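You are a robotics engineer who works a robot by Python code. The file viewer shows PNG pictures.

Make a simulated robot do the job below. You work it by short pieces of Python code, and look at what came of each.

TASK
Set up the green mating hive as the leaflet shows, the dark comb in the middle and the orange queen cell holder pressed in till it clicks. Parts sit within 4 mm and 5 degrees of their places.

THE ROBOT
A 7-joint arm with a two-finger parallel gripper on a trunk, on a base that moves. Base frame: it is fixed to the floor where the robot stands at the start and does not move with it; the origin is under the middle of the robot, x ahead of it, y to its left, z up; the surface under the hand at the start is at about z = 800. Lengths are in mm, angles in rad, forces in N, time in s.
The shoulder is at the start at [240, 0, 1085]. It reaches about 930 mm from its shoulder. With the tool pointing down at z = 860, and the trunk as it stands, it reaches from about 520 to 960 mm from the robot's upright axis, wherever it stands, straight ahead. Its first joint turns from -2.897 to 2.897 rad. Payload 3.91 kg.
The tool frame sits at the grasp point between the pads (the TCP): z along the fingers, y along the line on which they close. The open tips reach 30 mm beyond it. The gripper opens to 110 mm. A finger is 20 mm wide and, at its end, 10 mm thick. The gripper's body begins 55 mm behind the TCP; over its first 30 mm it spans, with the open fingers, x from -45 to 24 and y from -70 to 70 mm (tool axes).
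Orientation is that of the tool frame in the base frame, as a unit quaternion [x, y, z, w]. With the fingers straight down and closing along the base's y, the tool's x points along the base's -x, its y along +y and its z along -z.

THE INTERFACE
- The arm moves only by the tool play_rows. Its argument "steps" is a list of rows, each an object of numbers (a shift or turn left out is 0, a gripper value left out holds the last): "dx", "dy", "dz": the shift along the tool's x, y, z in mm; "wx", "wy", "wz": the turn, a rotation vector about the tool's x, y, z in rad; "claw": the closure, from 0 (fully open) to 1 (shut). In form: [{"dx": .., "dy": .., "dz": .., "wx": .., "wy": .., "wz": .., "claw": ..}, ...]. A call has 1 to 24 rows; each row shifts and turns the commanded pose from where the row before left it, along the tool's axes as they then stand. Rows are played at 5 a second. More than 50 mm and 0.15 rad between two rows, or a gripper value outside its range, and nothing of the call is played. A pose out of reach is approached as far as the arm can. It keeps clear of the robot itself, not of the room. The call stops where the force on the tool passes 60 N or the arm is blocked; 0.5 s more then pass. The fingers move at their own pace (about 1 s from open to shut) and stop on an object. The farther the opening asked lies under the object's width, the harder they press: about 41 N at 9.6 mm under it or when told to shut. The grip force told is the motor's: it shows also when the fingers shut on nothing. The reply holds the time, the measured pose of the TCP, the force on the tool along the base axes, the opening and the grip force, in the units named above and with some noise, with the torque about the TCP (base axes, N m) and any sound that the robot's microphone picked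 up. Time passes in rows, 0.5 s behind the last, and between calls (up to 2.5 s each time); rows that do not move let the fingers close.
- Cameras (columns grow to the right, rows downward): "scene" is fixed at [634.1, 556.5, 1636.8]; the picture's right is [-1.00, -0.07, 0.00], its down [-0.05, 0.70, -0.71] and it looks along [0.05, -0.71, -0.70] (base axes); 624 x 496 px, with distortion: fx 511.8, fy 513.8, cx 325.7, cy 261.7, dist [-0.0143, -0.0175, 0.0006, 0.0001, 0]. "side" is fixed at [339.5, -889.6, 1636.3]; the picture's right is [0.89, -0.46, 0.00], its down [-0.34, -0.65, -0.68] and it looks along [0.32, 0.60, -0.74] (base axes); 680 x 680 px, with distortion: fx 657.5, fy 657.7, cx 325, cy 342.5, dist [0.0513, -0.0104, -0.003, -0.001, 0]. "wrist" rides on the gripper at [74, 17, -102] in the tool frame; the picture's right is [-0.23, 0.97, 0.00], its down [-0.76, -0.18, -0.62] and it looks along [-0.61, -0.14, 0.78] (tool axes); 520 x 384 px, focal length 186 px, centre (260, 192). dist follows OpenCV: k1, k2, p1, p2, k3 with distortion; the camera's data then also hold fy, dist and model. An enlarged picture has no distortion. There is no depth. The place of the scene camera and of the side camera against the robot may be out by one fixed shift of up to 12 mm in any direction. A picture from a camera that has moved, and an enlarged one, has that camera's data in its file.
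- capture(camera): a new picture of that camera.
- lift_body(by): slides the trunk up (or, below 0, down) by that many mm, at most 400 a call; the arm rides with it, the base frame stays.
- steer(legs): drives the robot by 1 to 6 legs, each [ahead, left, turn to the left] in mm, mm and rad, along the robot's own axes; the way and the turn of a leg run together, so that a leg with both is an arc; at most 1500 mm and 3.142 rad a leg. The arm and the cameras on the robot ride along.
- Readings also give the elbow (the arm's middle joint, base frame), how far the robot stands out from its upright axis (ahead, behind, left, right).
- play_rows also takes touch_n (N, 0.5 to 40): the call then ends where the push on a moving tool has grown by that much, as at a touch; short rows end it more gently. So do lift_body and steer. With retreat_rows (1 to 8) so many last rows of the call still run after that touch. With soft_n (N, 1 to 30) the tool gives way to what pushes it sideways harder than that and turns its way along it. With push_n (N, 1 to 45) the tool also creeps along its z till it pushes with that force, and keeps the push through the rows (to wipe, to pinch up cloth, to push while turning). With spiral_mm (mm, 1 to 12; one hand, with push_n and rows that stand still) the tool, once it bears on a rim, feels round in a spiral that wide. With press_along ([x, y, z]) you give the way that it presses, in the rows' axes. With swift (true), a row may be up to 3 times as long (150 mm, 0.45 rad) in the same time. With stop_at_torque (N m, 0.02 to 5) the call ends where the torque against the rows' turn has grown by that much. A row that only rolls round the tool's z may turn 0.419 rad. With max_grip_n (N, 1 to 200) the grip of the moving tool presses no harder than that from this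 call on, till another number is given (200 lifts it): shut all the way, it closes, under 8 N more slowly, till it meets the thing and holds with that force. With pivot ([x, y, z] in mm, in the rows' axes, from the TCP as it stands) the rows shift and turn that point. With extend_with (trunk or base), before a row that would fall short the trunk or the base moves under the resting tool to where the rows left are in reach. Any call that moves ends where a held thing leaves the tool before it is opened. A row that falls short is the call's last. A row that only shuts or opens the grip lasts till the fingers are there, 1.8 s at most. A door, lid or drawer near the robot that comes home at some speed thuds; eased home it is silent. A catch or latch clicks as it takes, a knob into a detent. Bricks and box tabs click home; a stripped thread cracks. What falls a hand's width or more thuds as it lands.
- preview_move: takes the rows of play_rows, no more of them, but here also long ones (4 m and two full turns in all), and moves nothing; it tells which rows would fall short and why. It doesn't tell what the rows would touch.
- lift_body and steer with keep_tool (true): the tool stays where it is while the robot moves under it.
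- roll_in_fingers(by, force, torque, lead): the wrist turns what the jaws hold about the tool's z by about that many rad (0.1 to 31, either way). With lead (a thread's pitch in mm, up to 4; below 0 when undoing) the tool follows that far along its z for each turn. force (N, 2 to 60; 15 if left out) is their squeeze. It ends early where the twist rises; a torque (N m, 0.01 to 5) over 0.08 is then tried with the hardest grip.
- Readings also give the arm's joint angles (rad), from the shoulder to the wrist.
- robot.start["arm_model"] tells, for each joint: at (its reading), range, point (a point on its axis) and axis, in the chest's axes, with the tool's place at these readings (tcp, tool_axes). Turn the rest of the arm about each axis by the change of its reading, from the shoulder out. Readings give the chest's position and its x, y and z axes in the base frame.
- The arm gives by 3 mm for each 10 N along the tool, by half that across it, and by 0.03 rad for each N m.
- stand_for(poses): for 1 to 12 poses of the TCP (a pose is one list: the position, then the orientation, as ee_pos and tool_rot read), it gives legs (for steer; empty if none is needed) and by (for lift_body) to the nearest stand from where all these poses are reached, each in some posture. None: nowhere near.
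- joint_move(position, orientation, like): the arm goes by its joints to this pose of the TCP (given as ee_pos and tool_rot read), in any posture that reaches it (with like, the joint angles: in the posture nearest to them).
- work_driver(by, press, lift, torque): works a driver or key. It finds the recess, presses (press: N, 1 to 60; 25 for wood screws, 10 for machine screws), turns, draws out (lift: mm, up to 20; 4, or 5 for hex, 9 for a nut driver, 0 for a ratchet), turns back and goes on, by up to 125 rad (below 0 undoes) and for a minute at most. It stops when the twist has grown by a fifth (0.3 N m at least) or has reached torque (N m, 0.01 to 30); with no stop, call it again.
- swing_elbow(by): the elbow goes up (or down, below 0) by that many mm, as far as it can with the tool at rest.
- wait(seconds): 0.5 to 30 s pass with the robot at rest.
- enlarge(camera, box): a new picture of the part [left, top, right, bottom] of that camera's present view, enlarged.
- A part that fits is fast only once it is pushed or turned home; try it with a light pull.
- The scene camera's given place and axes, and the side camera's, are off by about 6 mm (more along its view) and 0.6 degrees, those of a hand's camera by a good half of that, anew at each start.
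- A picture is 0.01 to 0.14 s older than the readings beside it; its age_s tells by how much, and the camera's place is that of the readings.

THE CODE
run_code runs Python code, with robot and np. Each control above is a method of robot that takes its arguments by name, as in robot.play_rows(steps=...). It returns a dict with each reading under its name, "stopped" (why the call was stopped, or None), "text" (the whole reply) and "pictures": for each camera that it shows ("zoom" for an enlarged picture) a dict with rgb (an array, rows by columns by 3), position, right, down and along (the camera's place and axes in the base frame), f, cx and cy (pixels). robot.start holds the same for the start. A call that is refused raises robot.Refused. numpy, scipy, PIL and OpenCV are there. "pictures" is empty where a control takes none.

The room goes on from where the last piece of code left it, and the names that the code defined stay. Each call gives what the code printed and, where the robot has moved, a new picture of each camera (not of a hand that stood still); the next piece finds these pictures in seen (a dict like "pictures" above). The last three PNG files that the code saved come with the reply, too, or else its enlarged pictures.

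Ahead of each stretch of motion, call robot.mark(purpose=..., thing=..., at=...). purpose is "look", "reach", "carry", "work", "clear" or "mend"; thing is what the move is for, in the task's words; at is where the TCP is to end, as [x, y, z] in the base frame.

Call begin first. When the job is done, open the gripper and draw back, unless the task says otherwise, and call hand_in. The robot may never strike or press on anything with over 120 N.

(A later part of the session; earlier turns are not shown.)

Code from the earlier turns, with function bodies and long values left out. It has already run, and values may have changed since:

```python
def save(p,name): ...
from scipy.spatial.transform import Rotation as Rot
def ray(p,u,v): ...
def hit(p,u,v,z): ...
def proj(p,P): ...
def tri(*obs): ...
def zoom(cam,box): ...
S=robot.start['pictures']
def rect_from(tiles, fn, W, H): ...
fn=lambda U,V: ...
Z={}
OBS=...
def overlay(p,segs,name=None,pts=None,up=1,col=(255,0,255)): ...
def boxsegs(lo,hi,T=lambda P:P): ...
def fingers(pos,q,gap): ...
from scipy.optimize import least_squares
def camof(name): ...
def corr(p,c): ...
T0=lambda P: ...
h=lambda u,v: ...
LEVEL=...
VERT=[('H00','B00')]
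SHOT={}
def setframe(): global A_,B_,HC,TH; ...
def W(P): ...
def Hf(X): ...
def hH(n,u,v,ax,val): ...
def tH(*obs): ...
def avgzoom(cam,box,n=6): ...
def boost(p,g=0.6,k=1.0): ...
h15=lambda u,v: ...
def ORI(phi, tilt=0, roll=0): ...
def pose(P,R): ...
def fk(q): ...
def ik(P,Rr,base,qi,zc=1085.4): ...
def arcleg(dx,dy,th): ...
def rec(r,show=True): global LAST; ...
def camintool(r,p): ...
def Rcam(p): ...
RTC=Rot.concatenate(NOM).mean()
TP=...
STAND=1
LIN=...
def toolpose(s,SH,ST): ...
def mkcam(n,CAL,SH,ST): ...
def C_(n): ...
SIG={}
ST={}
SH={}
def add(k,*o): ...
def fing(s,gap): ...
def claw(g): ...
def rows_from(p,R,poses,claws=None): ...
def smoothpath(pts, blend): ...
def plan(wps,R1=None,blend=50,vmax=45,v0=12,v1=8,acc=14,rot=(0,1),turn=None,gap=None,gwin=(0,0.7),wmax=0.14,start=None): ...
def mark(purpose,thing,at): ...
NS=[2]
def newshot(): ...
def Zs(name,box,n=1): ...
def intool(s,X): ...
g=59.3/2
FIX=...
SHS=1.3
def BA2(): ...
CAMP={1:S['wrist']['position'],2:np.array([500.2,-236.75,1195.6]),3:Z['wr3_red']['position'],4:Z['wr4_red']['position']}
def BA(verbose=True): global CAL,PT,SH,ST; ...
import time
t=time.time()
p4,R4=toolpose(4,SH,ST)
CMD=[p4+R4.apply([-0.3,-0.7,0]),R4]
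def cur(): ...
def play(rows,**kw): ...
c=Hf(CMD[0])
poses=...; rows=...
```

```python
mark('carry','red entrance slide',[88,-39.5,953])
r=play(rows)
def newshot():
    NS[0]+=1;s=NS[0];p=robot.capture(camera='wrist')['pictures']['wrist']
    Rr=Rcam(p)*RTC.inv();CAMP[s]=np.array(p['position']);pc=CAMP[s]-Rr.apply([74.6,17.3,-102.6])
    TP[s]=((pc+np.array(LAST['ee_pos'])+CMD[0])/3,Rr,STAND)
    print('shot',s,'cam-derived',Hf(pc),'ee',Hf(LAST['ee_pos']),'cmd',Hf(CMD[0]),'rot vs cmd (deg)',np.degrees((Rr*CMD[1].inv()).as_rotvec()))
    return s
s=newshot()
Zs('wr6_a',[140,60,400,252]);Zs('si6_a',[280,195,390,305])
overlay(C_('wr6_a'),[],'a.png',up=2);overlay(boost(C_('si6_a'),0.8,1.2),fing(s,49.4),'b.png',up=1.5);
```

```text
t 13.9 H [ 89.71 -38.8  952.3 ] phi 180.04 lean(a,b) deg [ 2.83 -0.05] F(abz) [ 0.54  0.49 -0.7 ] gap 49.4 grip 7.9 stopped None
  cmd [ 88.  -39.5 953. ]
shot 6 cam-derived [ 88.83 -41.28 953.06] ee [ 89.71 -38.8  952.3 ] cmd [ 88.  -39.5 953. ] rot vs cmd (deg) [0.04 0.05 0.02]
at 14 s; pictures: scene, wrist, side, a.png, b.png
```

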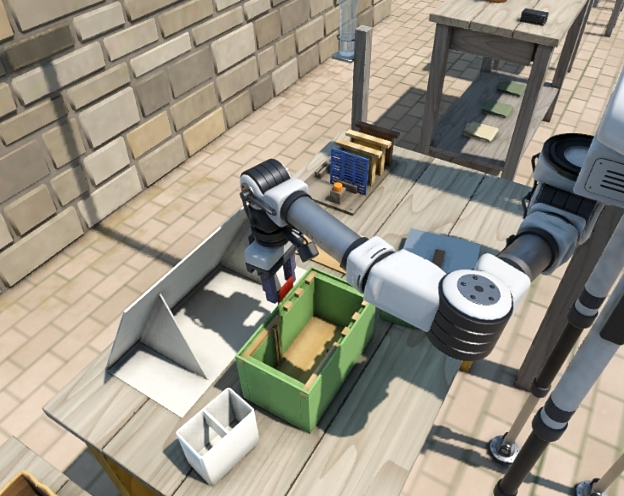

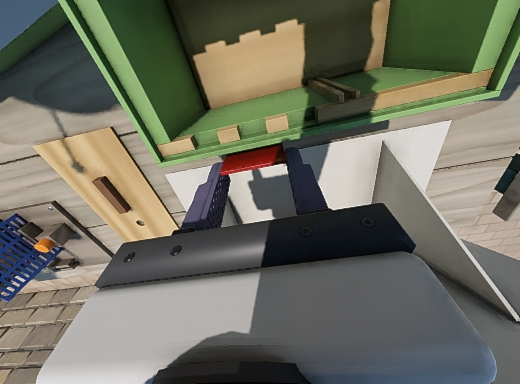

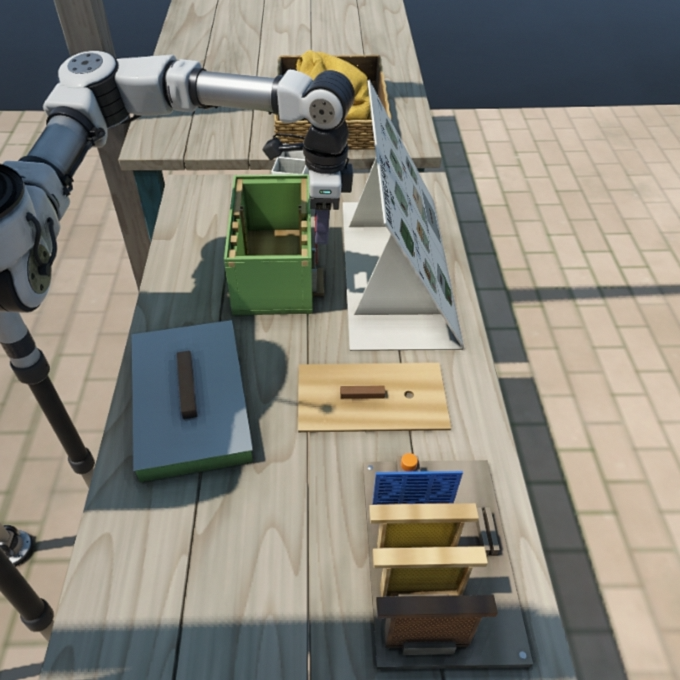

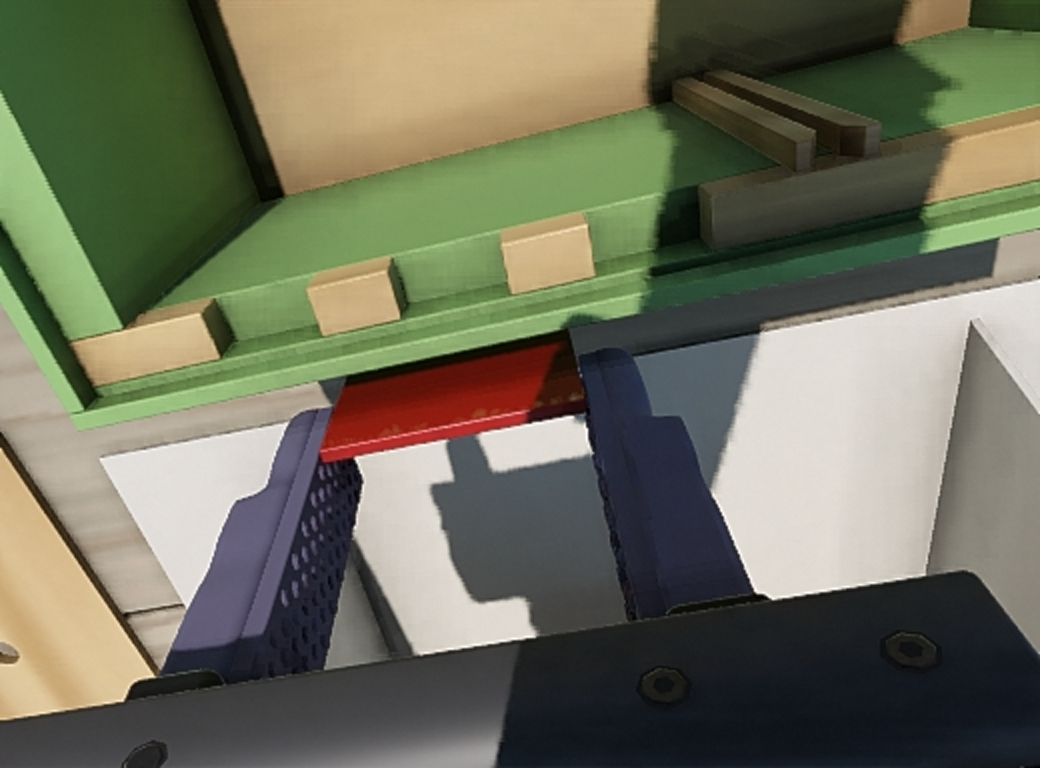

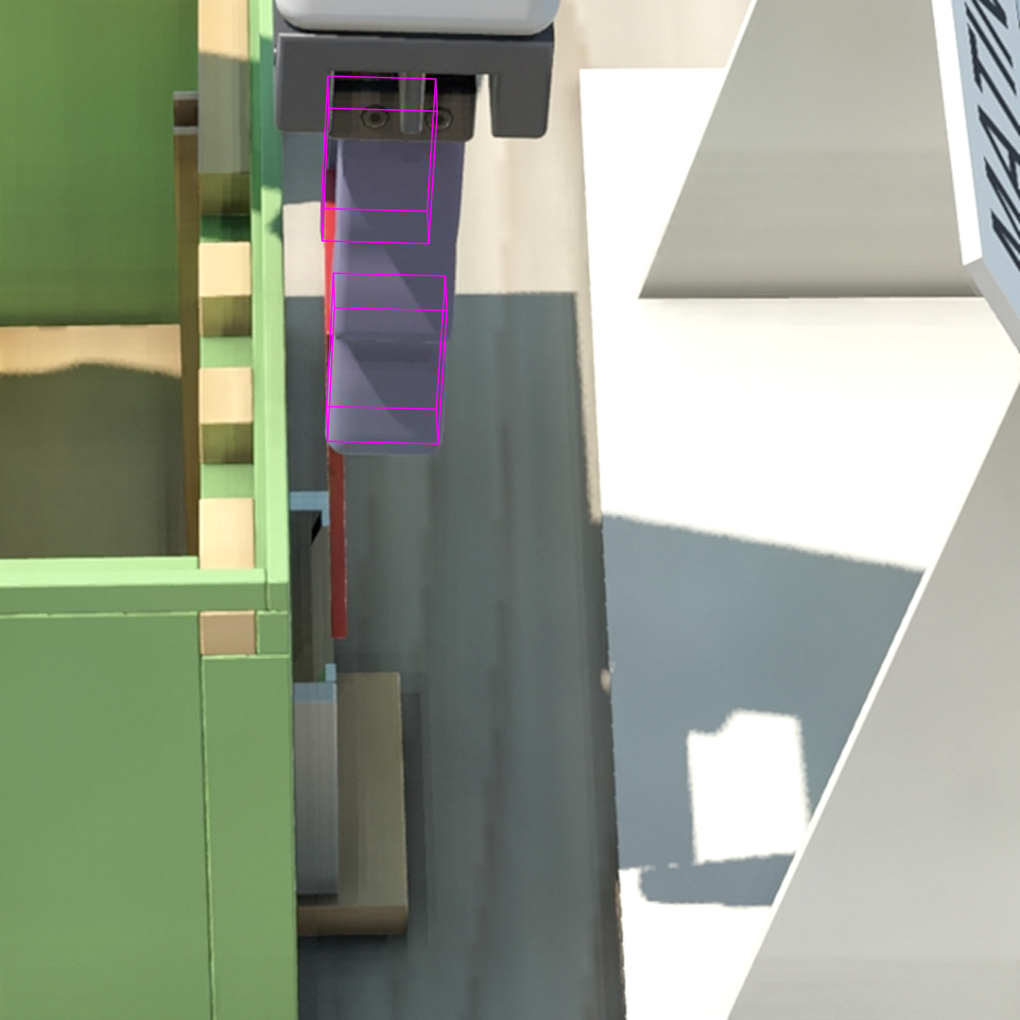

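```python
OBS['k0']=[('wr6_a',*h(200,312)),('sc_in',*h(762,174)),('si_in',520,485)]
OBS['k1a']=[('wr6_a',*h(307,288)),('sc_in',*h(700,250)),('si_in',520,431)]
OBS['k1b']=[('wr6_a',*h(386,267)),('sc_in',*h(652,308)),('si_in',520,399)]
OBS['k2a']=[('wr6_a',*h(501,244)),('sc_in',*h(586,388)),('si_in',520,349)]
OBS['k2b']=[('wr6_a',*h(587,222)),('sc_in',*h(536,449)),('si_in',520,318)]
OBS['k3']=[('wr6_a',*h(709,197)),('sc_in',*h(466,532)),('si_in',520,273)]
LEVEL.append(['k0','k1a','k1b','k2a','k2b','k3'])
add('H10','wr6_a',*h(78,431));add('gus2','wr6_a',*h(976,320));add('hole','wr6_a',*h(3,654))
Zs('wr6_r',[380,20,520,123]);Zs('wr6_l',[0,100,200,248]);Zs('si6_b',[295,235,355,295],4)
BA();setframe();print(HC,np.degrees(TH))
for k in ('H00','H10','H01','H11','B00','k0','k1a','k1b','k2a','k2b','k3'): print(k,Hf(PT[k]))
p6,R6=toolpose(6,SH,ST);print('tool',Hf(p6))
P=np.array(list(PT.values()))
overlay(C_('wr6_r'),[],'a.png',pts=P,up=2);overlay(C_('wr6_l'),[],'b.png',pts=P,up=2);save(boost(Z['si6_b'],0.7,1.5),'c.png')
```

```text
scene [ 1.15  5.83 10.07] [ 0.29  0.11 -0.03]
side [ 3.02  4.26 15.09] [ 0.04 -0.08 -0.13]
wrist [ 2.99  3.62 -2.74] [ 0.11  0.33 -0.4 ]
shot 1 [-0.33 -0.52 -0.53] [-0.15 -0.05  0.04] cam-ee [-1.69 -0.78 -0.03]
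shot 2 [ 0.42 -0.8   0.49] [ 0.1  -0.07 -0.03] cam-ee [1.66 0.07 0.03]
shot 3 [ 0.11  1.01 -0.17] [0.02 0.03 0.  ] cam-ee [-1.12  0.07 -0.09]
shot 4 [0.38 2.31 0.16] [ 0.   -0.06 -0.05] cam-ee [-0.02  0.59  0.18]
shot 6 [-0.67 -1.68  0.17] [ 0.04  0.02 -0.07] cam-ee [-0.28 -1.44  0.26]
stand 0 [-1.84 -3.05] 0.02089974578625881
  res B00 si_hive [2.56 0.64]
  res H10 sc_hive [-2.22 -1.  ]
  res B00 sc_hive [-1.89 -1.61]
  res H00 wr_hive [-0.21 -2.77]
  res C01 wr_rack [-1.03  2.29]
  res fix si_grip [-3.72  0.9 ]
  res fix si_grip [-4.09 -4.27]
  res fix sc_grip [ 2.3  -3.83]
  res fix si2_grip [-1.87 -6.04]
  res fix si3_red [-1.98  1.08]
  res fix si3_red [-1.22  2.2 ]
  res fix si4_red [-1.13  2.46]
  res fix wr4_red [ 2.72 -0.36]
  res lin wr_fr [-2.3]
cost 78.90267933250436
[698.36  -1.98   0.  ] -25.99522520703025
H00 [ -69.82 -119.91  928.13]
H10 [  69.82 -119.79  927.92]
H01 [-69.97 119.36 928.03]
H11 [ 69.97 120.34 927.87]
B00 [ -69.88 -120.11  800.29]
k0 [ 54.39 -88.21 921.33]
k1a [ 54.34 -66.   921.8 ]
k1b [ 54.25 -50.47 921.43]
k2a [ 54.49 -28.58 921.74]
k2b [ 54.4  -12.88 921.42]
k3 [ 54.72   8.59 921.48]
tool [ 89.52 -43.43 952.96]
at 14 s; pictures: a.png, b.png, c.png
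```

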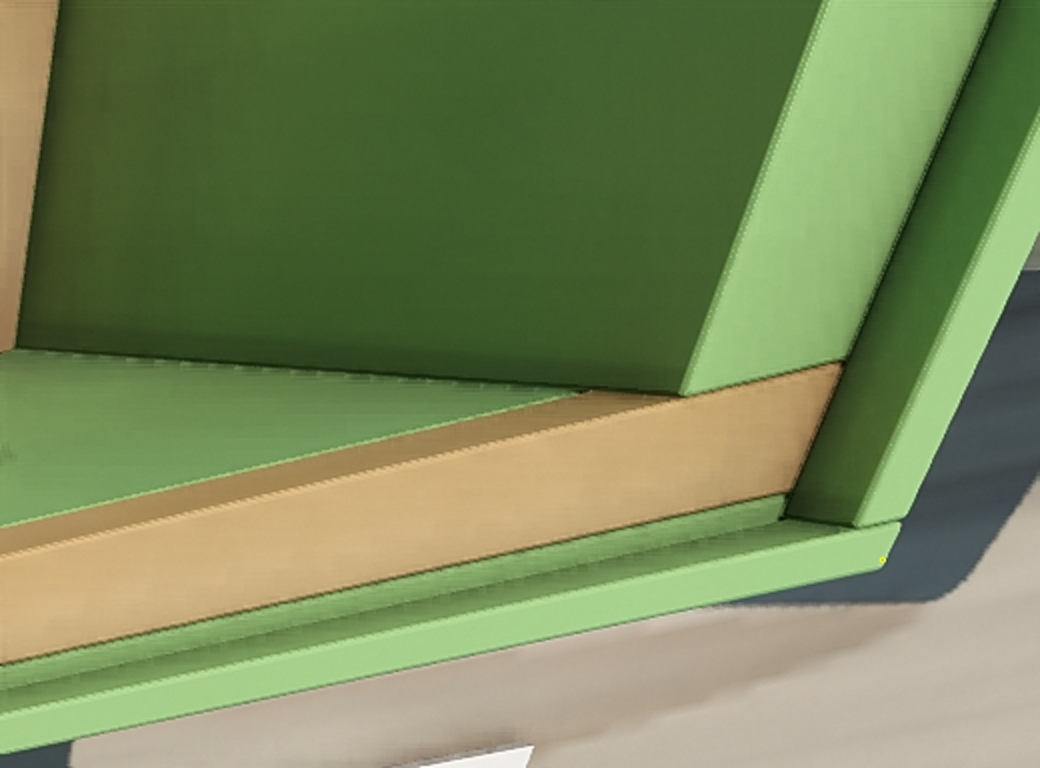

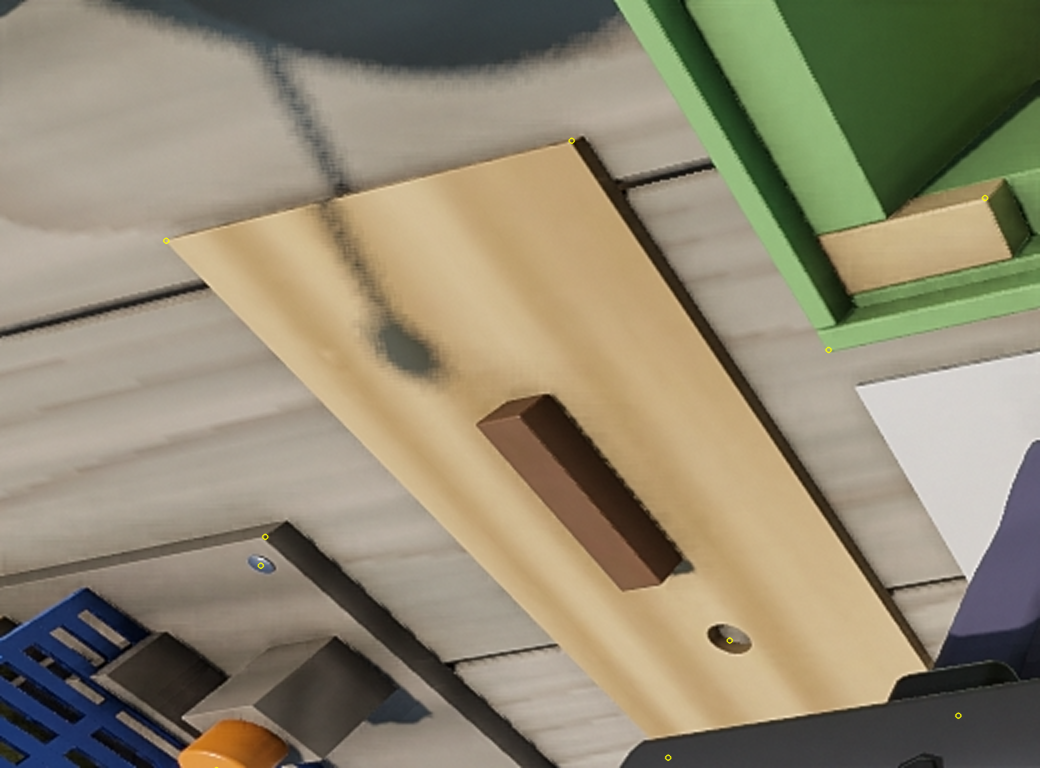

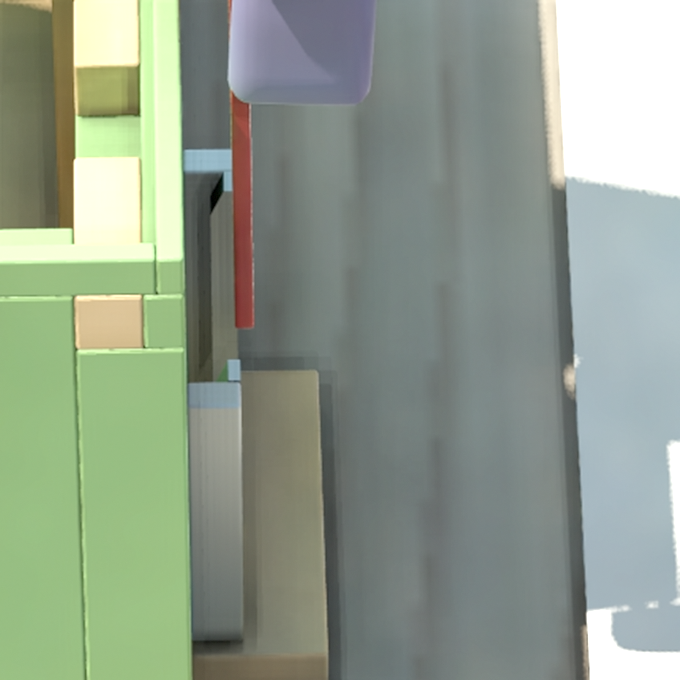

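```python
add('H11','wr6_r',*h(880,569));add('C00','wr6_l',*h(166,241));add('C01','wr6_l',*h(571,141));add('screw','wr6_l',*h(261,563.5));add('H10','wr6_l',*h(831,350))
BA(False);setframe();p6,R6=toolpose(6,SH,ST);print('tool',Hf(p6))
top=p6+R6.apply([8.9,0,11.4]);print('slide top',Hf(top),'rack',Hf(PT['K00'])[2],'red top was',Hf(PT['rd0'])[2])
zb=Hf(top)[2]-(Hf(PT['rd0'])[2]-Hf(PT['K00'])[2]);print('zb',zb)
print('bottom corner',hH('si6_b',236,327,'z',zb),hH('si6_b',254,327,'z',zb))
print('finger edge',hH('si6_b',228,80,'z',923),'wall top',hH('si6_b',183,150,'z',928),hH('si6_b',185,260,'z',928))
for z in (856,857,858):
    print(z,[hH('si6_b',*uv,'z',z) for uv in [(185,149),(185,172),(222,172),(210,200),(189,383),(189,408),(228,381),(241,383)]])
print('board',hH('si_run',427,620,'z',800.3),[hH('si_run',*uv,'z',808.3) for uv in [(418,347),(427,591)]])
print('entrance floor',hH('si_run2',262,372,'z',812),hH('si_run2',250,396,'z',812))
```

```text
tool [ 89.31 -43.36 952.91]
slide top [ 79.84 -43.35 941.98] rack 808.7366527173318 red top was 880.8695614972255
zb 869.8422797509672
bottom corner [ 77.98 -67.02 869.84] [ 80.76 -67.09 869.84]
finger edge [ 77.19 -73.11 923.  ] wall top [ 70.31 -95.38 928.  ] [  70.3  -120.18  928.  ]
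856 [array([ 70.65,  -6.75, 856.  ]), array([ 70.58, -12.54, 856.  ]), array([ 76.52, -12.69, 856.  ]), array([ 74.49, -19.65, 856.  ]), array([ 70.56, -63.99, 856.  ]), array([ 70.49, -69.89, 856.  ]), array([ 76.66, -63.67, 856.  ]), array([ 78.68, -64.2 , 856.  ])]
857 [array([ 70.65,  -7.98, 857.  ]), array([ 70.57, -13.76, 857.  ]), array([ 76.51, -13.91, 857.  ]), array([ 74.48, -20.86, 857.  ]), array([ 70.56, -65.14, 857.  ]), array([ 70.49, -71.03, 857.  ]), array([ 76.65, -64.83, 857.  ]), array([ 78.66, -65.35, 857.  ])]
858 [array([ 70.65,  -9.2 , 858.  ]), array([ 70.57, -14.98, 858.  ]), array([ 76.5 , -15.13, 858.  ]), array([ 74.48, -22.07, 858.  ]), array([ 70.56, -66.3 , 858.  ]), array([ 70.49, -72.18, 858.  ]), array([ 76.64, -65.98, 858.  ]), array([ 78.65, -66.5 , 858.  ])]
board [ 92.   -74.79 800.3 ] [array([ 92.  ,  -6.37, 808.3 ]), array([ 91.99, -75.43, 808.3 ])]
entrance floor [ 76.7   -8.42 812.  ] [ 75.16 -12.83 812.  ]
at 14 s; pictures: none, as the robot has not moved
```

```python
CMD[0]=p6.copy()
c=Hf(CMD[0]);T=c+[-6.0,3.4,-9.5]
R=CMD[1]
rows=rows_from(*cur(),[(W(c+[-3.5,2,-2]),R),(W(c+[-6,3.4,-6]),R),(W(T),R)])
mark('carry','red entrance slide',T+[0,0,-48])
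r=play(rows);s=newshot()
Zs('si7_b',[295,235,355,295],4);save(boost(Z['si7_b'],0.7,1.5),'a.png')
Zs('wr7_a',[140,60,400,252]);overlay(C_('wr7_a'),[],'b.png',pts=np.array(list(PT.values())),up=2);
```

```text
t 14.8 H [ 83.53 -40.34 944.4 ] phi 180.04 lean(a,b) deg [ 2.86 -0.16] F(abz) [-0.67  0.23 -0.4 ] gap 49.4 grip 8.2 stopped None
  cmd [ 83.31 -39.96 943.41]
shot 7 cam-derived [ 81.66 -38.32 943.64] ee [ 83.53 -40.34 944.4 ] cmd [ 83.31 -39.96 943.41] rot vs cmd (deg) [0.15 0.08 0.09]
at 15 s; pictures: scene, wrist, side, a.png, b.png
```

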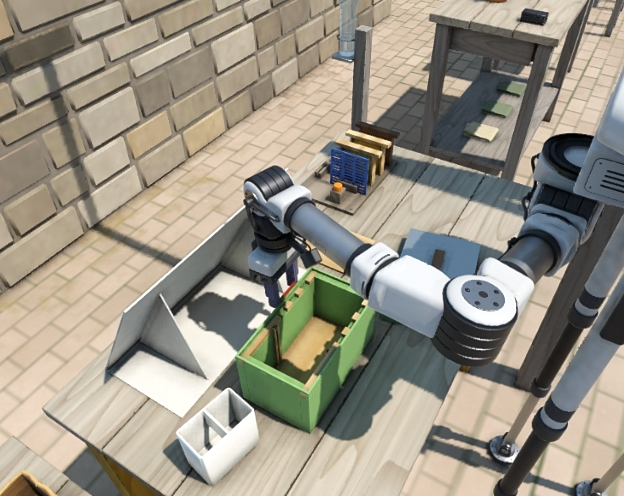

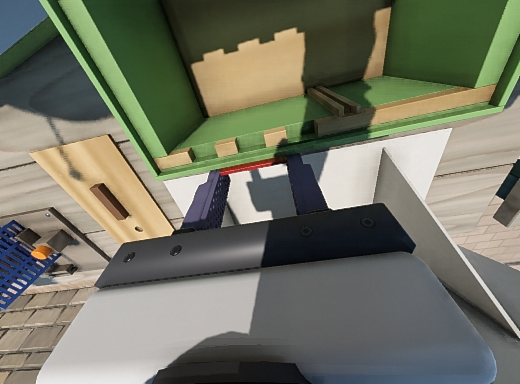

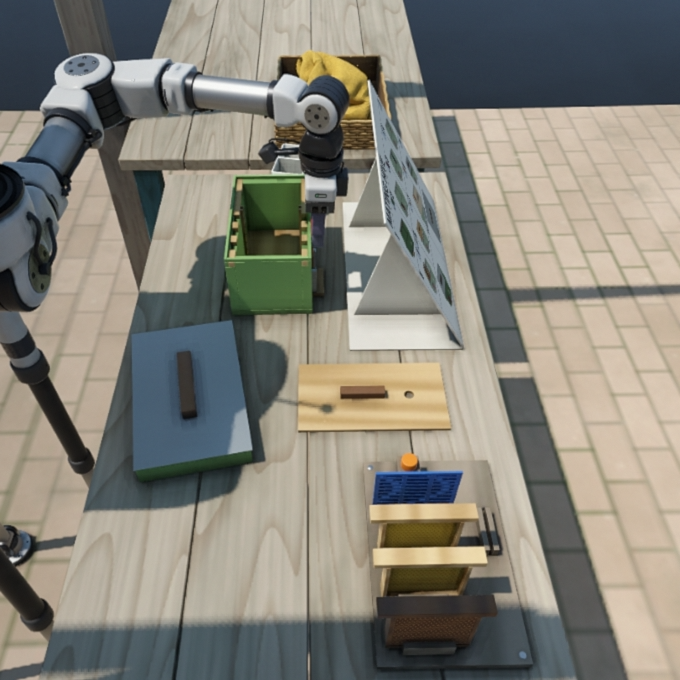

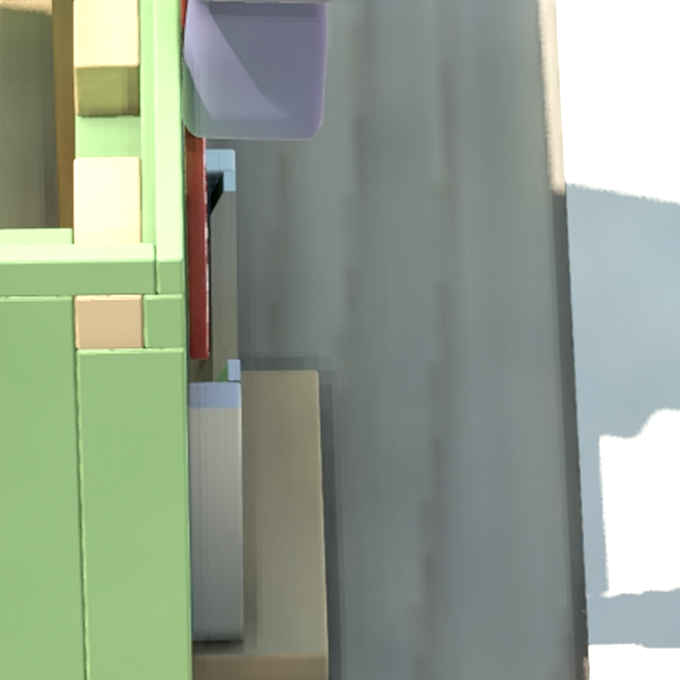

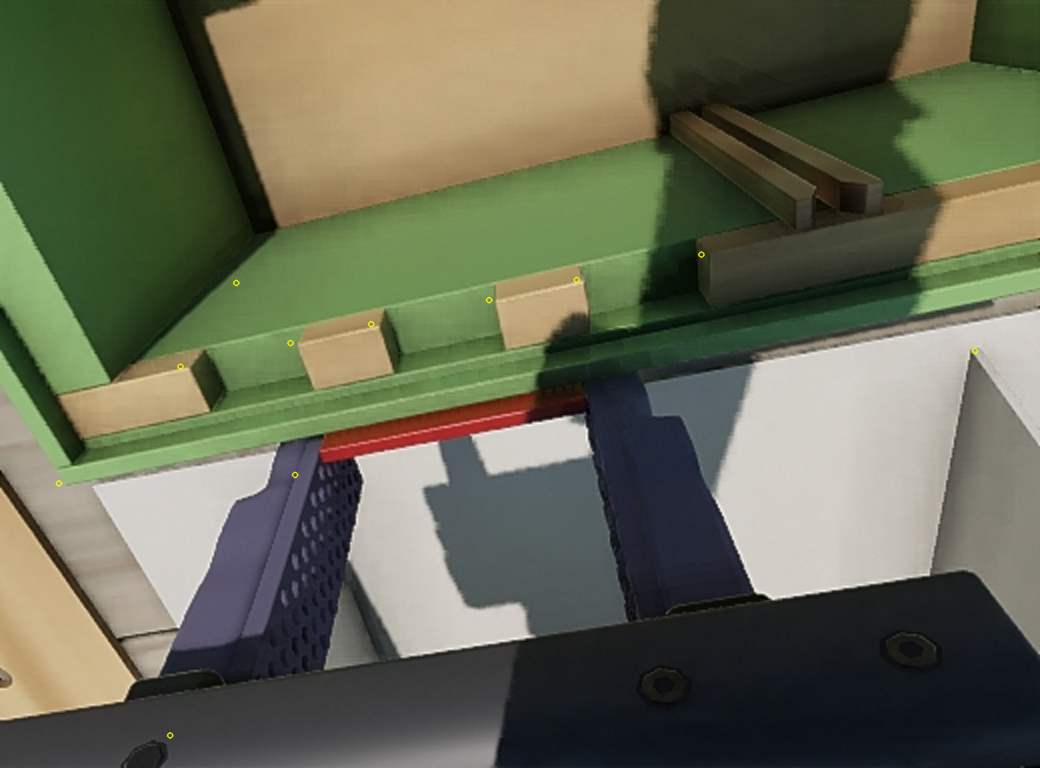

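```python
def posefit(s,obs,sp=3.0,sr=0.002,show=True):
    def f(x):
        sh={s:np.r_[x[:3],x[3:]*1e-3]};r=[]
        for n,X,uv in obs:
            X=PT[X] if isinstance(X,str) else X
            r+=list((proj(mkcam(n,CAL,sh,ST),X)[0]-uv)/0.7)
        return np.r_[r,x[:3]/[sp,sp,1.5],x[3:]*1e-3/sr]
    so=least_squares(f,np.zeros(6),loss='soft_l1',f_scale=2);SH[s]=np.r_[so.x[:3],so.x[3:]*1e-3]
    p,R=toolpose(s,SH,ST)
    if show: print('fit tool',Hf(p),'drot',np.degrees(SH[s][3:]),'res',np.round(so.fun[:-6]*0.7,1))
    return p,R
p7,R7=posefit(7,[('wr7_a',k,h(*uv)) for k,uv in dict(k0=(190,365),k1a=(299,342),k1b=(380,323),k2a=(497,299),k2b=(584,279),k3=(709,253),H10=(66,484),gus2=(975,350)).items()])
top=p7+R7.apply([8.9,0,11.4]);bot=top+R7.apply(72.1*np.array([-np.sin(np.radians(2.83)),0,np.cos(np.radians(2.83))]));print(Hf(top),Hf(bot))
print(hH('si7_b',191,358,'z',Hf(bot)[2]),hH('si7_b',209,358,'z',Hf(bot)[2]))
```

```text
fit tool [ 82.42 -41.04 944.39] drot [ 0.12 -0.05  0.01] res [-0.6  0.3 -0.1 -0.  -0.3  0.1  0.1  0.1  0.2 -0.  -0.2  0.3  0.5 -0.9  0.6 -0. ]
[ 72.94 -41.01 933.46] [ 72.75 -40.71 861.36]
[ 70.95 -64.29 861.36] [ 73.75 -64.36 861.36]
at 15 s; pictures: none, as the robot has not moved
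```

```python
CMD[0]=p7.copy();c=Hf(p7);R=CMD[1]
zs=[-2,-5,-9,-14,-19,-24,-29,-34,-39,-43,-46,-48,-50,-52,-54]
rows=rows_from(*cur(),[(W(c+[0.6,0.5,z]),R) for z in zs])
r=play(rows,touch_n=4);s=newshot()
Zs('si8_b',[295,235,355,295],4);save(boost(Z['si8_b'],0.7,1.5),'a.png')
```

```text
t 18.7 H [ 84.   -37.21 889.  ] phi 180.04 lean(a,b) deg [ 2.83 -0.05] F(abz) [-0.32 -0.27  0.  ] gap 49.4 grip 7.8 stopped stopped in row 15: the force on the tool changed by as much as was asked; the commanded pose now lies on the row's line, as far along as the tool got
clock: 18.7
ee_pos: [757.7, -72.4, 889.0]
tool_rot: [0.225, 0.974, 0.006, -0.024]
ft_force: [-0.4, -0.1, 0.0]
torque: [-0.02, -0.01, -0.01]
finger_gap: 49.4
finger_force: 7.8
joint angles: [-1.522, 1.625, 1.593, 1.824, 1.51, 1.583, 2.829]
elbow: [483.8, 147.7, 1106.1]
joints allow a turn about the tool's z of: [0.175, -5.76]
trunk travel left (down, up): [-601.0, 81.0]
robot x, y, heading: [62.1, -36.5, -0.468]
stands out: [694.0, 340.0, 419.0, 340.0]
chest position: [184.4, -102.6, 1086.8]
chest axes: [[0.8925, -0.451, 0.0], [0.451, 0.8925, 0.0], [0.0, 0.0, 1.0]]
stopped in row 15: the force on the tool changed by as much as was asked; the commanded pose now lies on the row's line, as far along as the tool got
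  cmd [ 84.   -37.21 889.  ]
shot 8 cam-derived [ 82.26 -37.6  889.71] ee [ 84.   -37.21 889.  ] cmd [ 84.   -37.21 889.  ] rot vs cmd (deg) [0.06 0.06 0.03]
at 19 s; pictures: scene, wrist, side, a.png
```

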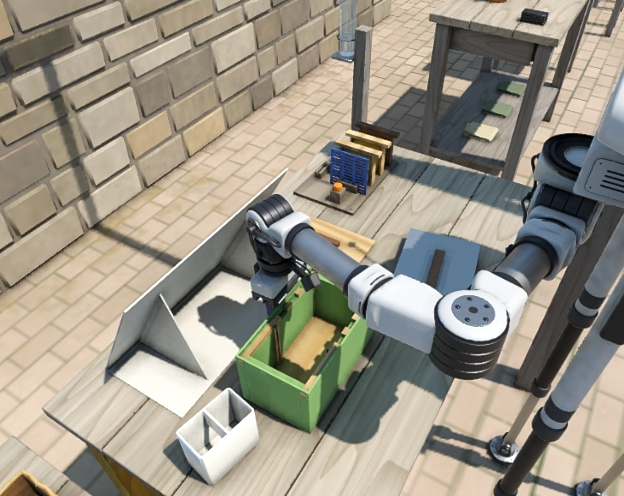

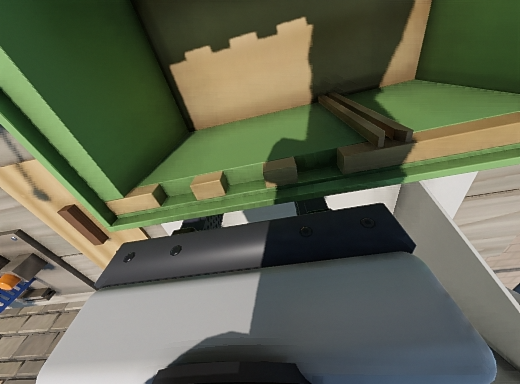

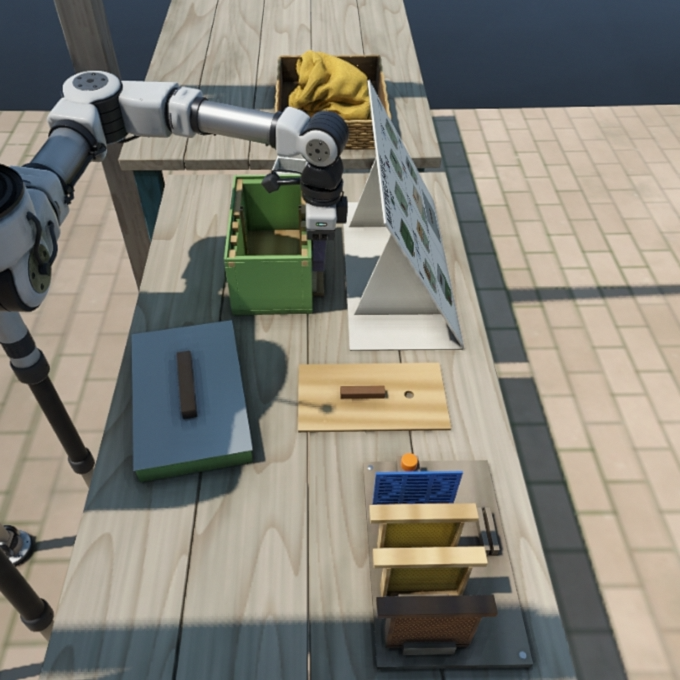

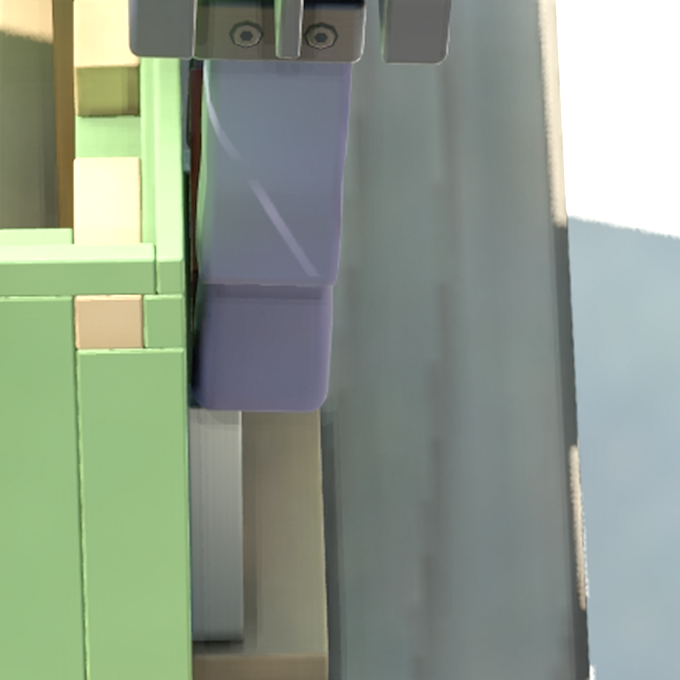

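```python
CMD[0]=W(c+[0.6,0.5,-53.5]);CMD[1]=R
c=Hf(CMD[0])
mark('clear','red entrance slide',[86,-42,975])
rows,poses=plan([[c[0]+3,c[1],c[2]+30],[c[0]+3,c[1]-3,975]],blend=15,v0=10,v1=22,acc=10)
r=play([dict(claw=claw(60)),{}]+rows)
bl=Hf((PT['bl0']+PT['bl1'])/2);print(bl)
tgt=[bl[0],bl[1],bl[2]+10]
rows,poses=plan([[65,-250,1000],[bl[0],bl[1],1005],tgt],ORI(360),turn=180,blend=[100,45],rot=(0,0.9),wmax=0.2,v0=22,v1=6,acc=10,gap=24,gwin=(0.3,1))
print(len(rows),max(np.linalg.norm([w['wx'],w['wy'],w['wz']]) for w in rows))
print(np.array([np.r_[Hf(p),np.degrees(np.arctan2(q.apply([1,0,0])@B_,q.apply([1,0,0])@A_))%360] for p,q in poses]))
print(robot.preview_move(steps=rows[:24])['text'])
Zs('si9_b',[280,225,355,300],4);save(boost(Z['si9_b'],0.7,1.5),'a.png')
```

```text
t 20.8 H [ 86.74 -41.22 973.7 ] phi 180.04 lean(a,b) deg [ 2.72 -0.07] F(abz) [-1.16  0.55 -0.3 ] gap 59.5 grip 0.2 stopped None
  cmd [ 86.02 -43.54 975.  ]
[ 198.49 -518.94  917.39]
21 0.19153037526373212
[[  83.39  -69.34  978.12  186.1 ]
 [  79.87 -103.95  982.32  195.89]
 [  76.45 -137.49  986.38  206.86]
 [  73.78 -167.87  989.98  217.83]
 [  73.35 -196.39  993.01  228.8 ]
 [  75.14 -223.58  995.52  239.78]
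 [  79.04 -249.72  997.57  250.75]
 [  84.85 -275.02  999.19  261.72]
 [  92.53 -299.63 1000.43  272.69]
 [ 102.06 -323.67 1001.28  283.67]
 [ 113.32 -347.35 1001.81  294.64]
 [ 125.27 -371.43 1002.26  305.61]
 [ 137.69 -396.46 1002.72  316.58]
 [ 150.84 -422.95 1003.22  327.56]
 [ 165.11 -451.7  1003.75  338.53]
 [ 180.79 -483.28 1004.16  349.2 ]
 [ 193.54 -508.97  993.38  357.26]
 [ 198.17 -518.29  970.41  360.  ]
 [ 198.49 -518.94  950.42  360.  ]
 [ 198.49 -518.94  936.07  360.  ]
 [ 198.49 -518.94  927.39  360.  ]]
every row is in reach
at 21 s; pictures: scene, wrist, side, a.png
```

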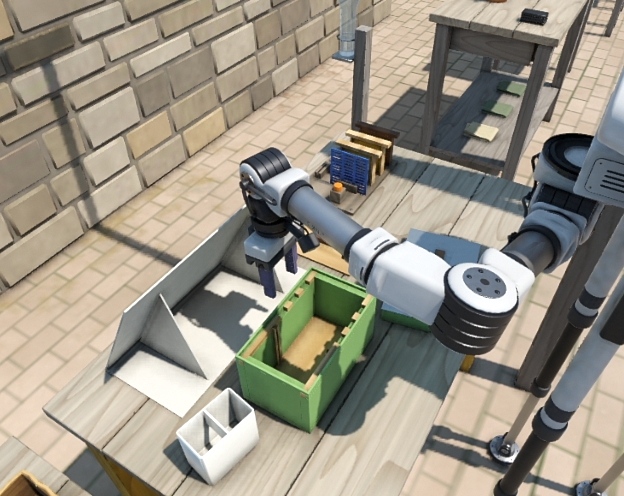

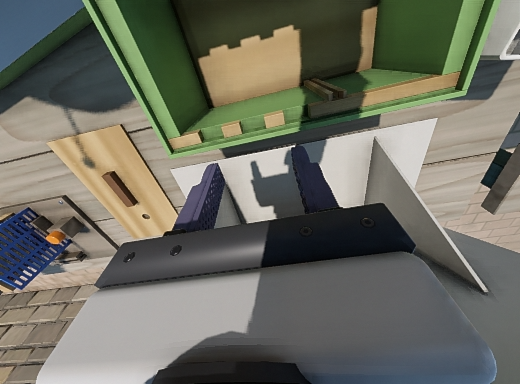

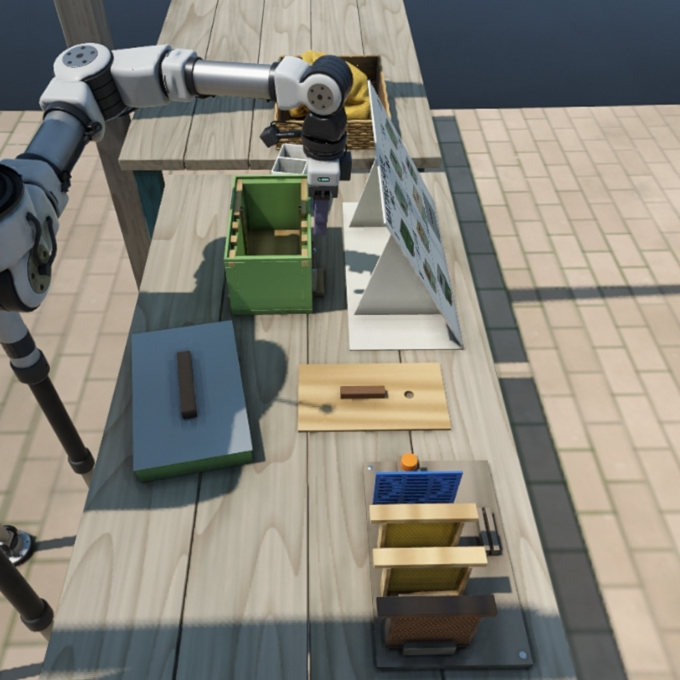

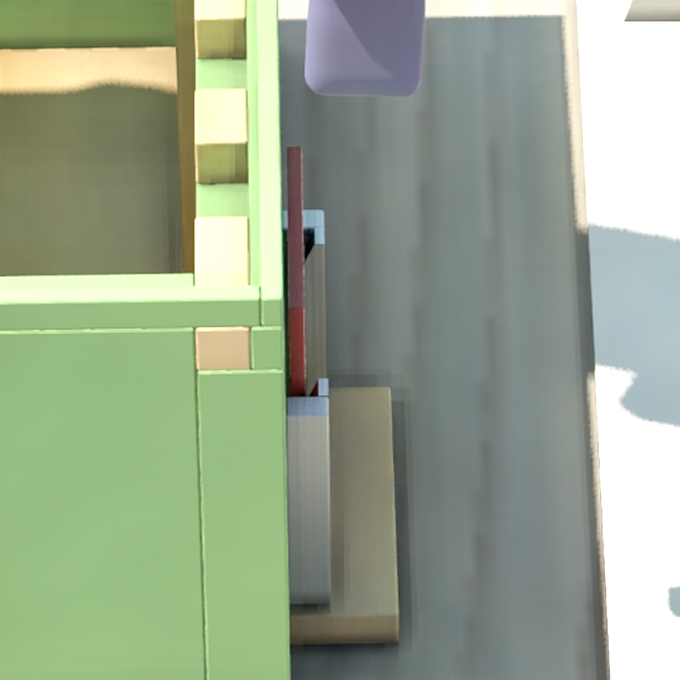

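```python
print('slide top',hH('si9_b',298,307,'b',-64.3),hH('si9_b',295,146,'b',-15.0))
def plan(wps,R1=None,blend=50,vmax=45,v0=12,v1=8,acc=14,rot=(0,1),turn=None,gap=None,gwin=(0,0.7),wmax=0.14,start=None,ease=0.4):
    p,R=start or cur();pts,s=smoothpath([p]+[W(w) for w in wps],blend);L=s[-1]
    R1=R if R1 is None else R1
    if turn is None: yaw=np.zeros(3);rest=(R1*R.inv()).as_rotvec()
    else:
        yaw=np.array([0,0,np.radians(turn)]);rest=(Rot.from_rotvec(-yaw)*R1*R.inv()).as_rotvec()
    ang=np.linalg.norm(yaw+rest)*1.01
    ss=np.linspace(0,L,2000)
    def fr(x):
        u=np.clip((x/L-rot[0])/(rot[1]-rot[0]),0,1);return (1-ease)*u+ease*(u*u*(3-2*u))
    dw=np.abs(np.gradient(fr(ss),ss))*ang+1e-9
    v=np.minimum(np.minimum(vmax,wmax/dw),np.minimum(np.sqrt(v0**2+2*acc*ss),np.sqrt(v1**2+2*acc*0.6*(L-ss))))
    ds=ss[1]-ss[0]
    for i in range(1,len(v)): v[i]=min(v[i],np.sqrt(v[i-1]**2+2*acc*ds))
    for i in range(len(v)-2,-1,-1): v[i]=min(v[i],np.sqrt(v[i+1]**2+2*acc*ds))
    t=np.r_[0,np.cumsum(ds/((v[1:]+v[:-1])/2))];n=max(1,int(np.ceil(t[-1])))
    sk=np.interp(np.arange(1,n+1)*t[-1]/n,t,ss)
    poses=[(np.array([np.interp(x,s,pts[:,j]) for j in range(3)]),Rot.from_rotvec(yaw*fr(x))*Rot.from_rotvec(rest*fr(x))*R) for x in sk]
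    cl=None
    if gap is not None: cl=[claw(gap) if x/L>=gwin[0] else None for x in sk]
    return rows_from(p,R,poses,cl),poses
def show(rows,poses):
    print(len(rows),'rows; max turn %.3f'%max(np.linalg.norm([w['wx'],w['wy'],w['wz']]) for w in rows),robot.preview_move(steps=rows[:24])['text'])
    print(np.round([np.r_[Hf(p),np.degrees(np.arctan2(q.apply([1,0,0])@B_,q.apply([1,0,0])@A_))%360] for p,q in poses]).astype(int).tolist())
hov=[bl[0],bl[1],bl[2]+42]
rows,poses=plan([[65,-250,1000],[bl[0],bl[1],1000],hov],ORI(360),turn=180,blend=[100,35],rot=(0,0.97),wmax=0.148,v0=20,v1=7,acc=12,gap=24,gwin=(0.3,1),ease=0.1)
show(rows,poses)
if len(rows)<=24:
    mark('reach','blue queen excluder',[bl[0],bl[1],bl[2]+10])
    r=play(rows);s=newshot()
    Zs('wr10_a',[140,0,400,230]);overlay(C_('wr10_a'),fing(s,r['finger_gap']),'a.png',pts=np.array(list(PT.values())),up=2)
```

```text
slide top [ 73.02 -64.3  878.99] [ 73.11 -15.   878.78]
24 rows; max turn 0.141 every row is in reach
[[84, -67, 978, 188], [81, -91, 981, 196], [79, -115, 984, 204], [76, -138, 986, 212], [74, -161, 989, 220], [73, -184, 992, 228], [74, -206, 994, 236], [76, -228, 996, 244], [79, -250, 997, 252], [84, -272, 998, 260], [90, -293, 999, 268], [98, -314, 1000, 276], [107, -334, 1000, 284], [116, -354, 1000, 293], [126, -374, 1000, 301], [136, -394, 1000, 309], [146, -414, 1000, 317], [157, -435, 1000, 325], [167, -456, 1000, 333], [178, -477, 1000, 341], [188, -499, 999, 349], [196, -515, 985, 357], [198, -519, 969, 360], [198, -519, 959, 360]]
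t 26.3 H [ 195.85 -514.38  957.  ] phi 359.93 lean(a,b) deg [-0.09 -0.14] F(abz) [0.05 0.13 0.  ] gap 26.4 grip 0.0 stopped None
  cmd [ 198.49 -518.94  959.39]
shot 9 cam-derived [ 194.69 -514.92  956.47] ee [ 195.85 -514.38  957.  ] cmd [ 198.49 -518.94  959.39] rot vs cmd (deg) [ 0.17 -0.06  0.08]
at 26 s; pictures: scene, wrist, side, a.png
```

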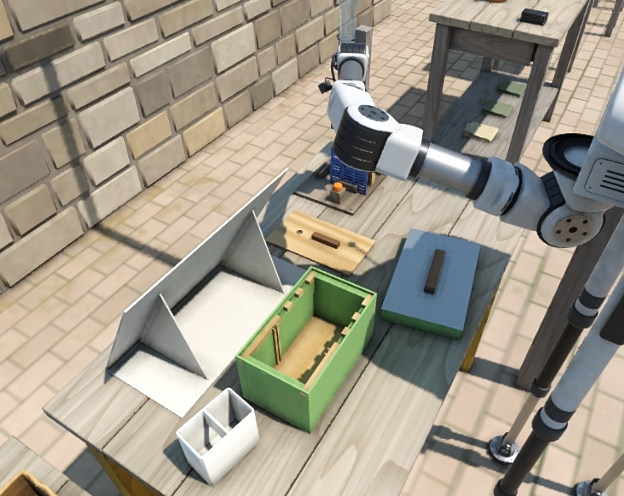

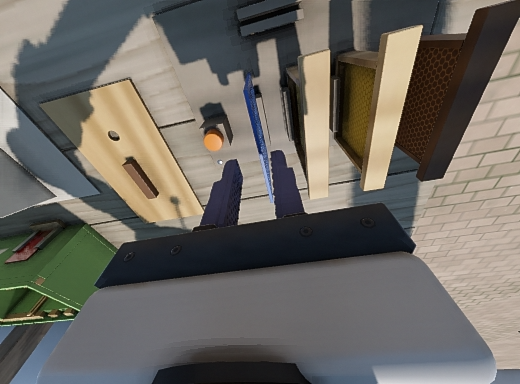

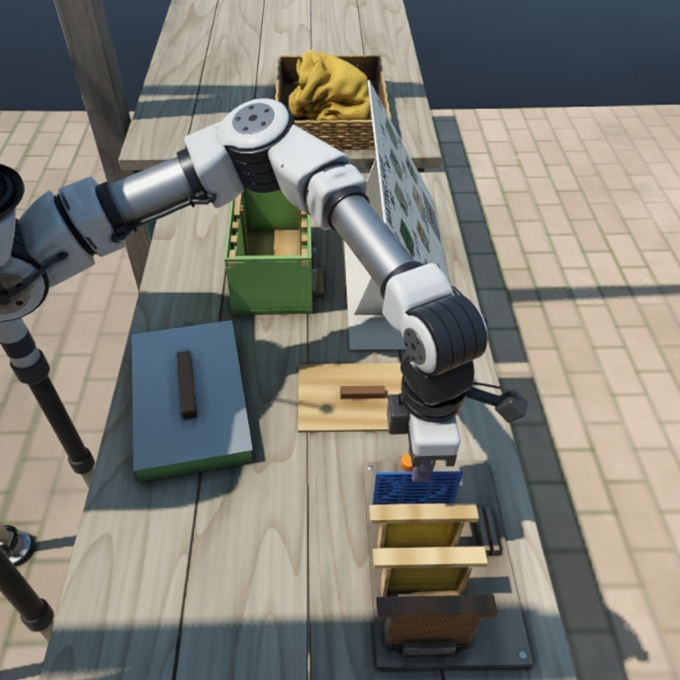

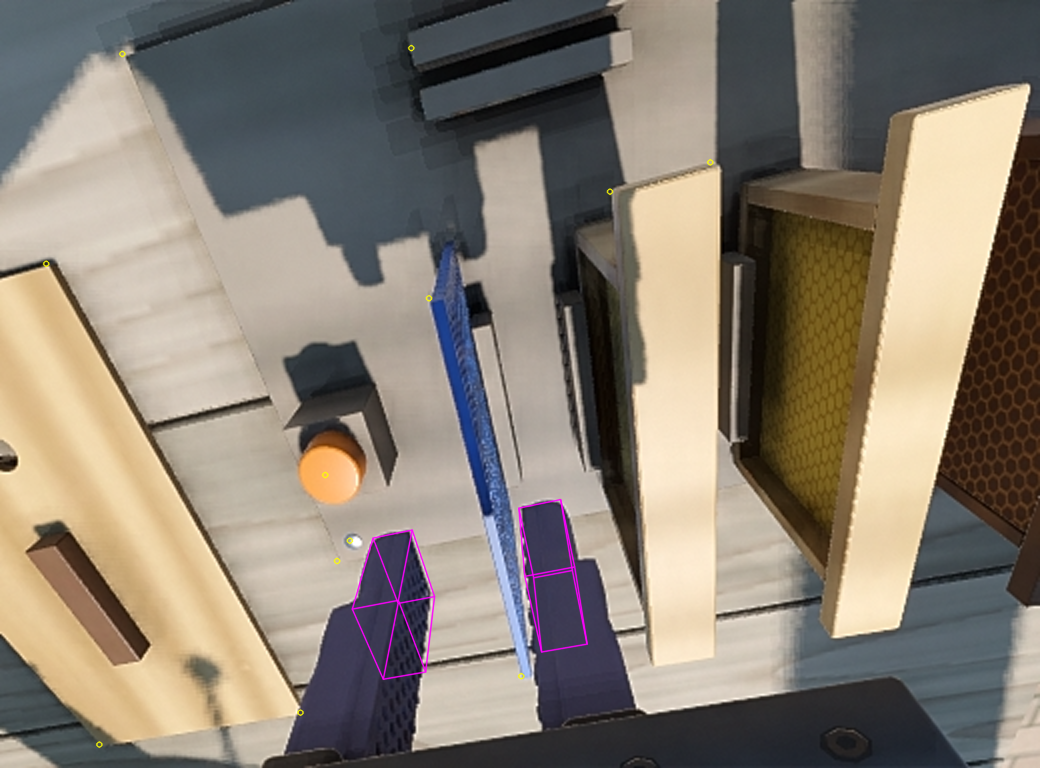

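```python
for k,uv in dict(bl1=(437,302),bl0=(527,676),f1p=(618,193),f1m=(721,165),org=(329,475),screw=(353,541),K10=(126,56),C10=(48,266)).items(): add(k,'wr10_a',*h(*uv))
OBS['f1pn']=[('wr10_a',*h(654,666)),('sc_rack',476,182),('si_rack1',44,296)]
OBS['f1mn']=[('wr10_a',*h(715,657)),('sc_rack',491,166),('si_rack1',47,365)]
OBS['f2p']=[('wr10_a',*h(903,116)),('sc_rack',325,79),('si_rack1',561,482),('wr3_left',*h(562,554))]
OBS['f2m']=[('wr10_a',*h(1030,85)),('sc_rack',339,64),('si_rack1',576,557),('wr3_left',*h(473,576))]
OBS['f2pn']=[('wr10_a',*h(833,639)),('si_rack1',58,493)]
OBS['f2mn']=[('wr10_a',*h(901,628)),('si_rack1',62,568)]
LEVEL[-2]=['f1p','f1m','f1pn','f1mn'] if LEVEL[-2][0]=='f1p' else LEVEL[-2]
LEVEL.append(['f2p','f2m','f2pn','f2mn'])
g=26.4/2
FIX+=[('wr10_a',[10,g,30],h(520,508),1.5),('wr10_a',[10,-g,30],h(412,531),1.5)]
SHS=1.8
BA();setframe();print(HC,np.degrees(TH))
for k in ('bl0','bl1','f1p','f1m','f1pn','f1mn','f2p','f2m','f2pn','f2mn','org'): print(k,Hf(PT[k]))
p9,R9=toolpose(9,SH,ST);print('tool',Hf(p9),intool(9,PT['bl0']),intool(9,PT['bl1']))
Zs('wr10_b',[0,170,130,330]);overlay(boost(C_('wr10_b'),0.8,1.2),[],'a.png',up=2)
Zs('wr10_c',[350,0,520,200]);overlay(boost(C_('wr10_c'),0.7,1.2),[],'b.png',up=2);
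```

```text
scene [ 2.33  5.62 11.75] [ 0.31  0.07 -0.01]
side [ 3.67  5.62 16.64] [ 0.11 -0.11 -0.17]
wrist [ 3.07  3.55 -2.69] [ 0.08  0.36 -0.39]
shot 1 [-0.63 -1.12 -0.66] [-0.16 -0.06  0.05] cam-ee [-1.69 -0.78 -0.03]
shot 2 [ 0.37 -1.41  0.33] [ 0.11 -0.06  0.  ] cam-ee [1.66 0.07 0.03]
shot 3 [-0.14  1.14  0.13] [0.03 0.03 0.01] cam-ee [-1.12  0.07 -0.09]
shot 4 [0.2  2.43 0.44] [ 0.01 -0.05 -0.05] cam-ee [-0.02  0.59  0.18]
shot 6 [-1.2  -2.29  0.28] [ 0.01  0.03 -0.02] cam-ee [-0.28 -1.44  0.26]
shot 9 [ 1.27  1.34 -0.42] [-0.02  0.05 -0.1 ] cam-ee [-1.33  1.94 -1.15]
stand 0 [-1.79 -3.41] 0.03197864777648941
  res B00 si_hive [2.49 0.69]
  res H10 sc_hive [-2.48 -0.9 ]
  res B00 sc_hive [-1.87 -1.71]
  res H00 wr_hive [-0.22 -2.7 ]
  res C00 wr_rack [0.16 2.25]
  res C01 wr_rack [-1.21  2.37]
  res f2p wr10_a [3.77 0.35]
  res fix si_grip [-3.68  0.82]
  res fix si_grip [-4.13 -4.42]
  res fix sc_grip [ 1.78 -3.82]
  res fix si2_grip [-2.08 -6.26]
  res fix si3_red [-2.04  0.9 ]
  res fix si3_red [-1.03  2.1 ]
  res fix si4_red [-0.96  2.79]
  res fix wr4_red [ 2.71 -0.36]
  res lin wr_fr [-2.21]
cost 99.37982585986413
[698.05  -2.75   0.  ] -25.99953060390757
bl0 [ 144.71 -518.01  917.63]
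bl1 [ 251.44 -518.68  917.52]
f1p [ 260.76 -558.02  911.15]
f1m [ 261.03 -577.5   910.92]
f1pn [ 134.45 -557.39  911.09]
f1mn [ 133.88 -576.88  910.97]
f2p [ 260.41 -612.06  910.97]
f2m [ 260.51 -631.96  911.15]
f2pn [ 133.88 -612.15  911.26]
f2mn [ 133.48 -631.71  911.26]
org [ 197.88 -460.73  856.54]
tool [ 196.59 -513.66  957.2 ] [-51.84   4.51  39.61] [54.9   5.04 39.63]
at 26 s; pictures: a.png, b.png
```

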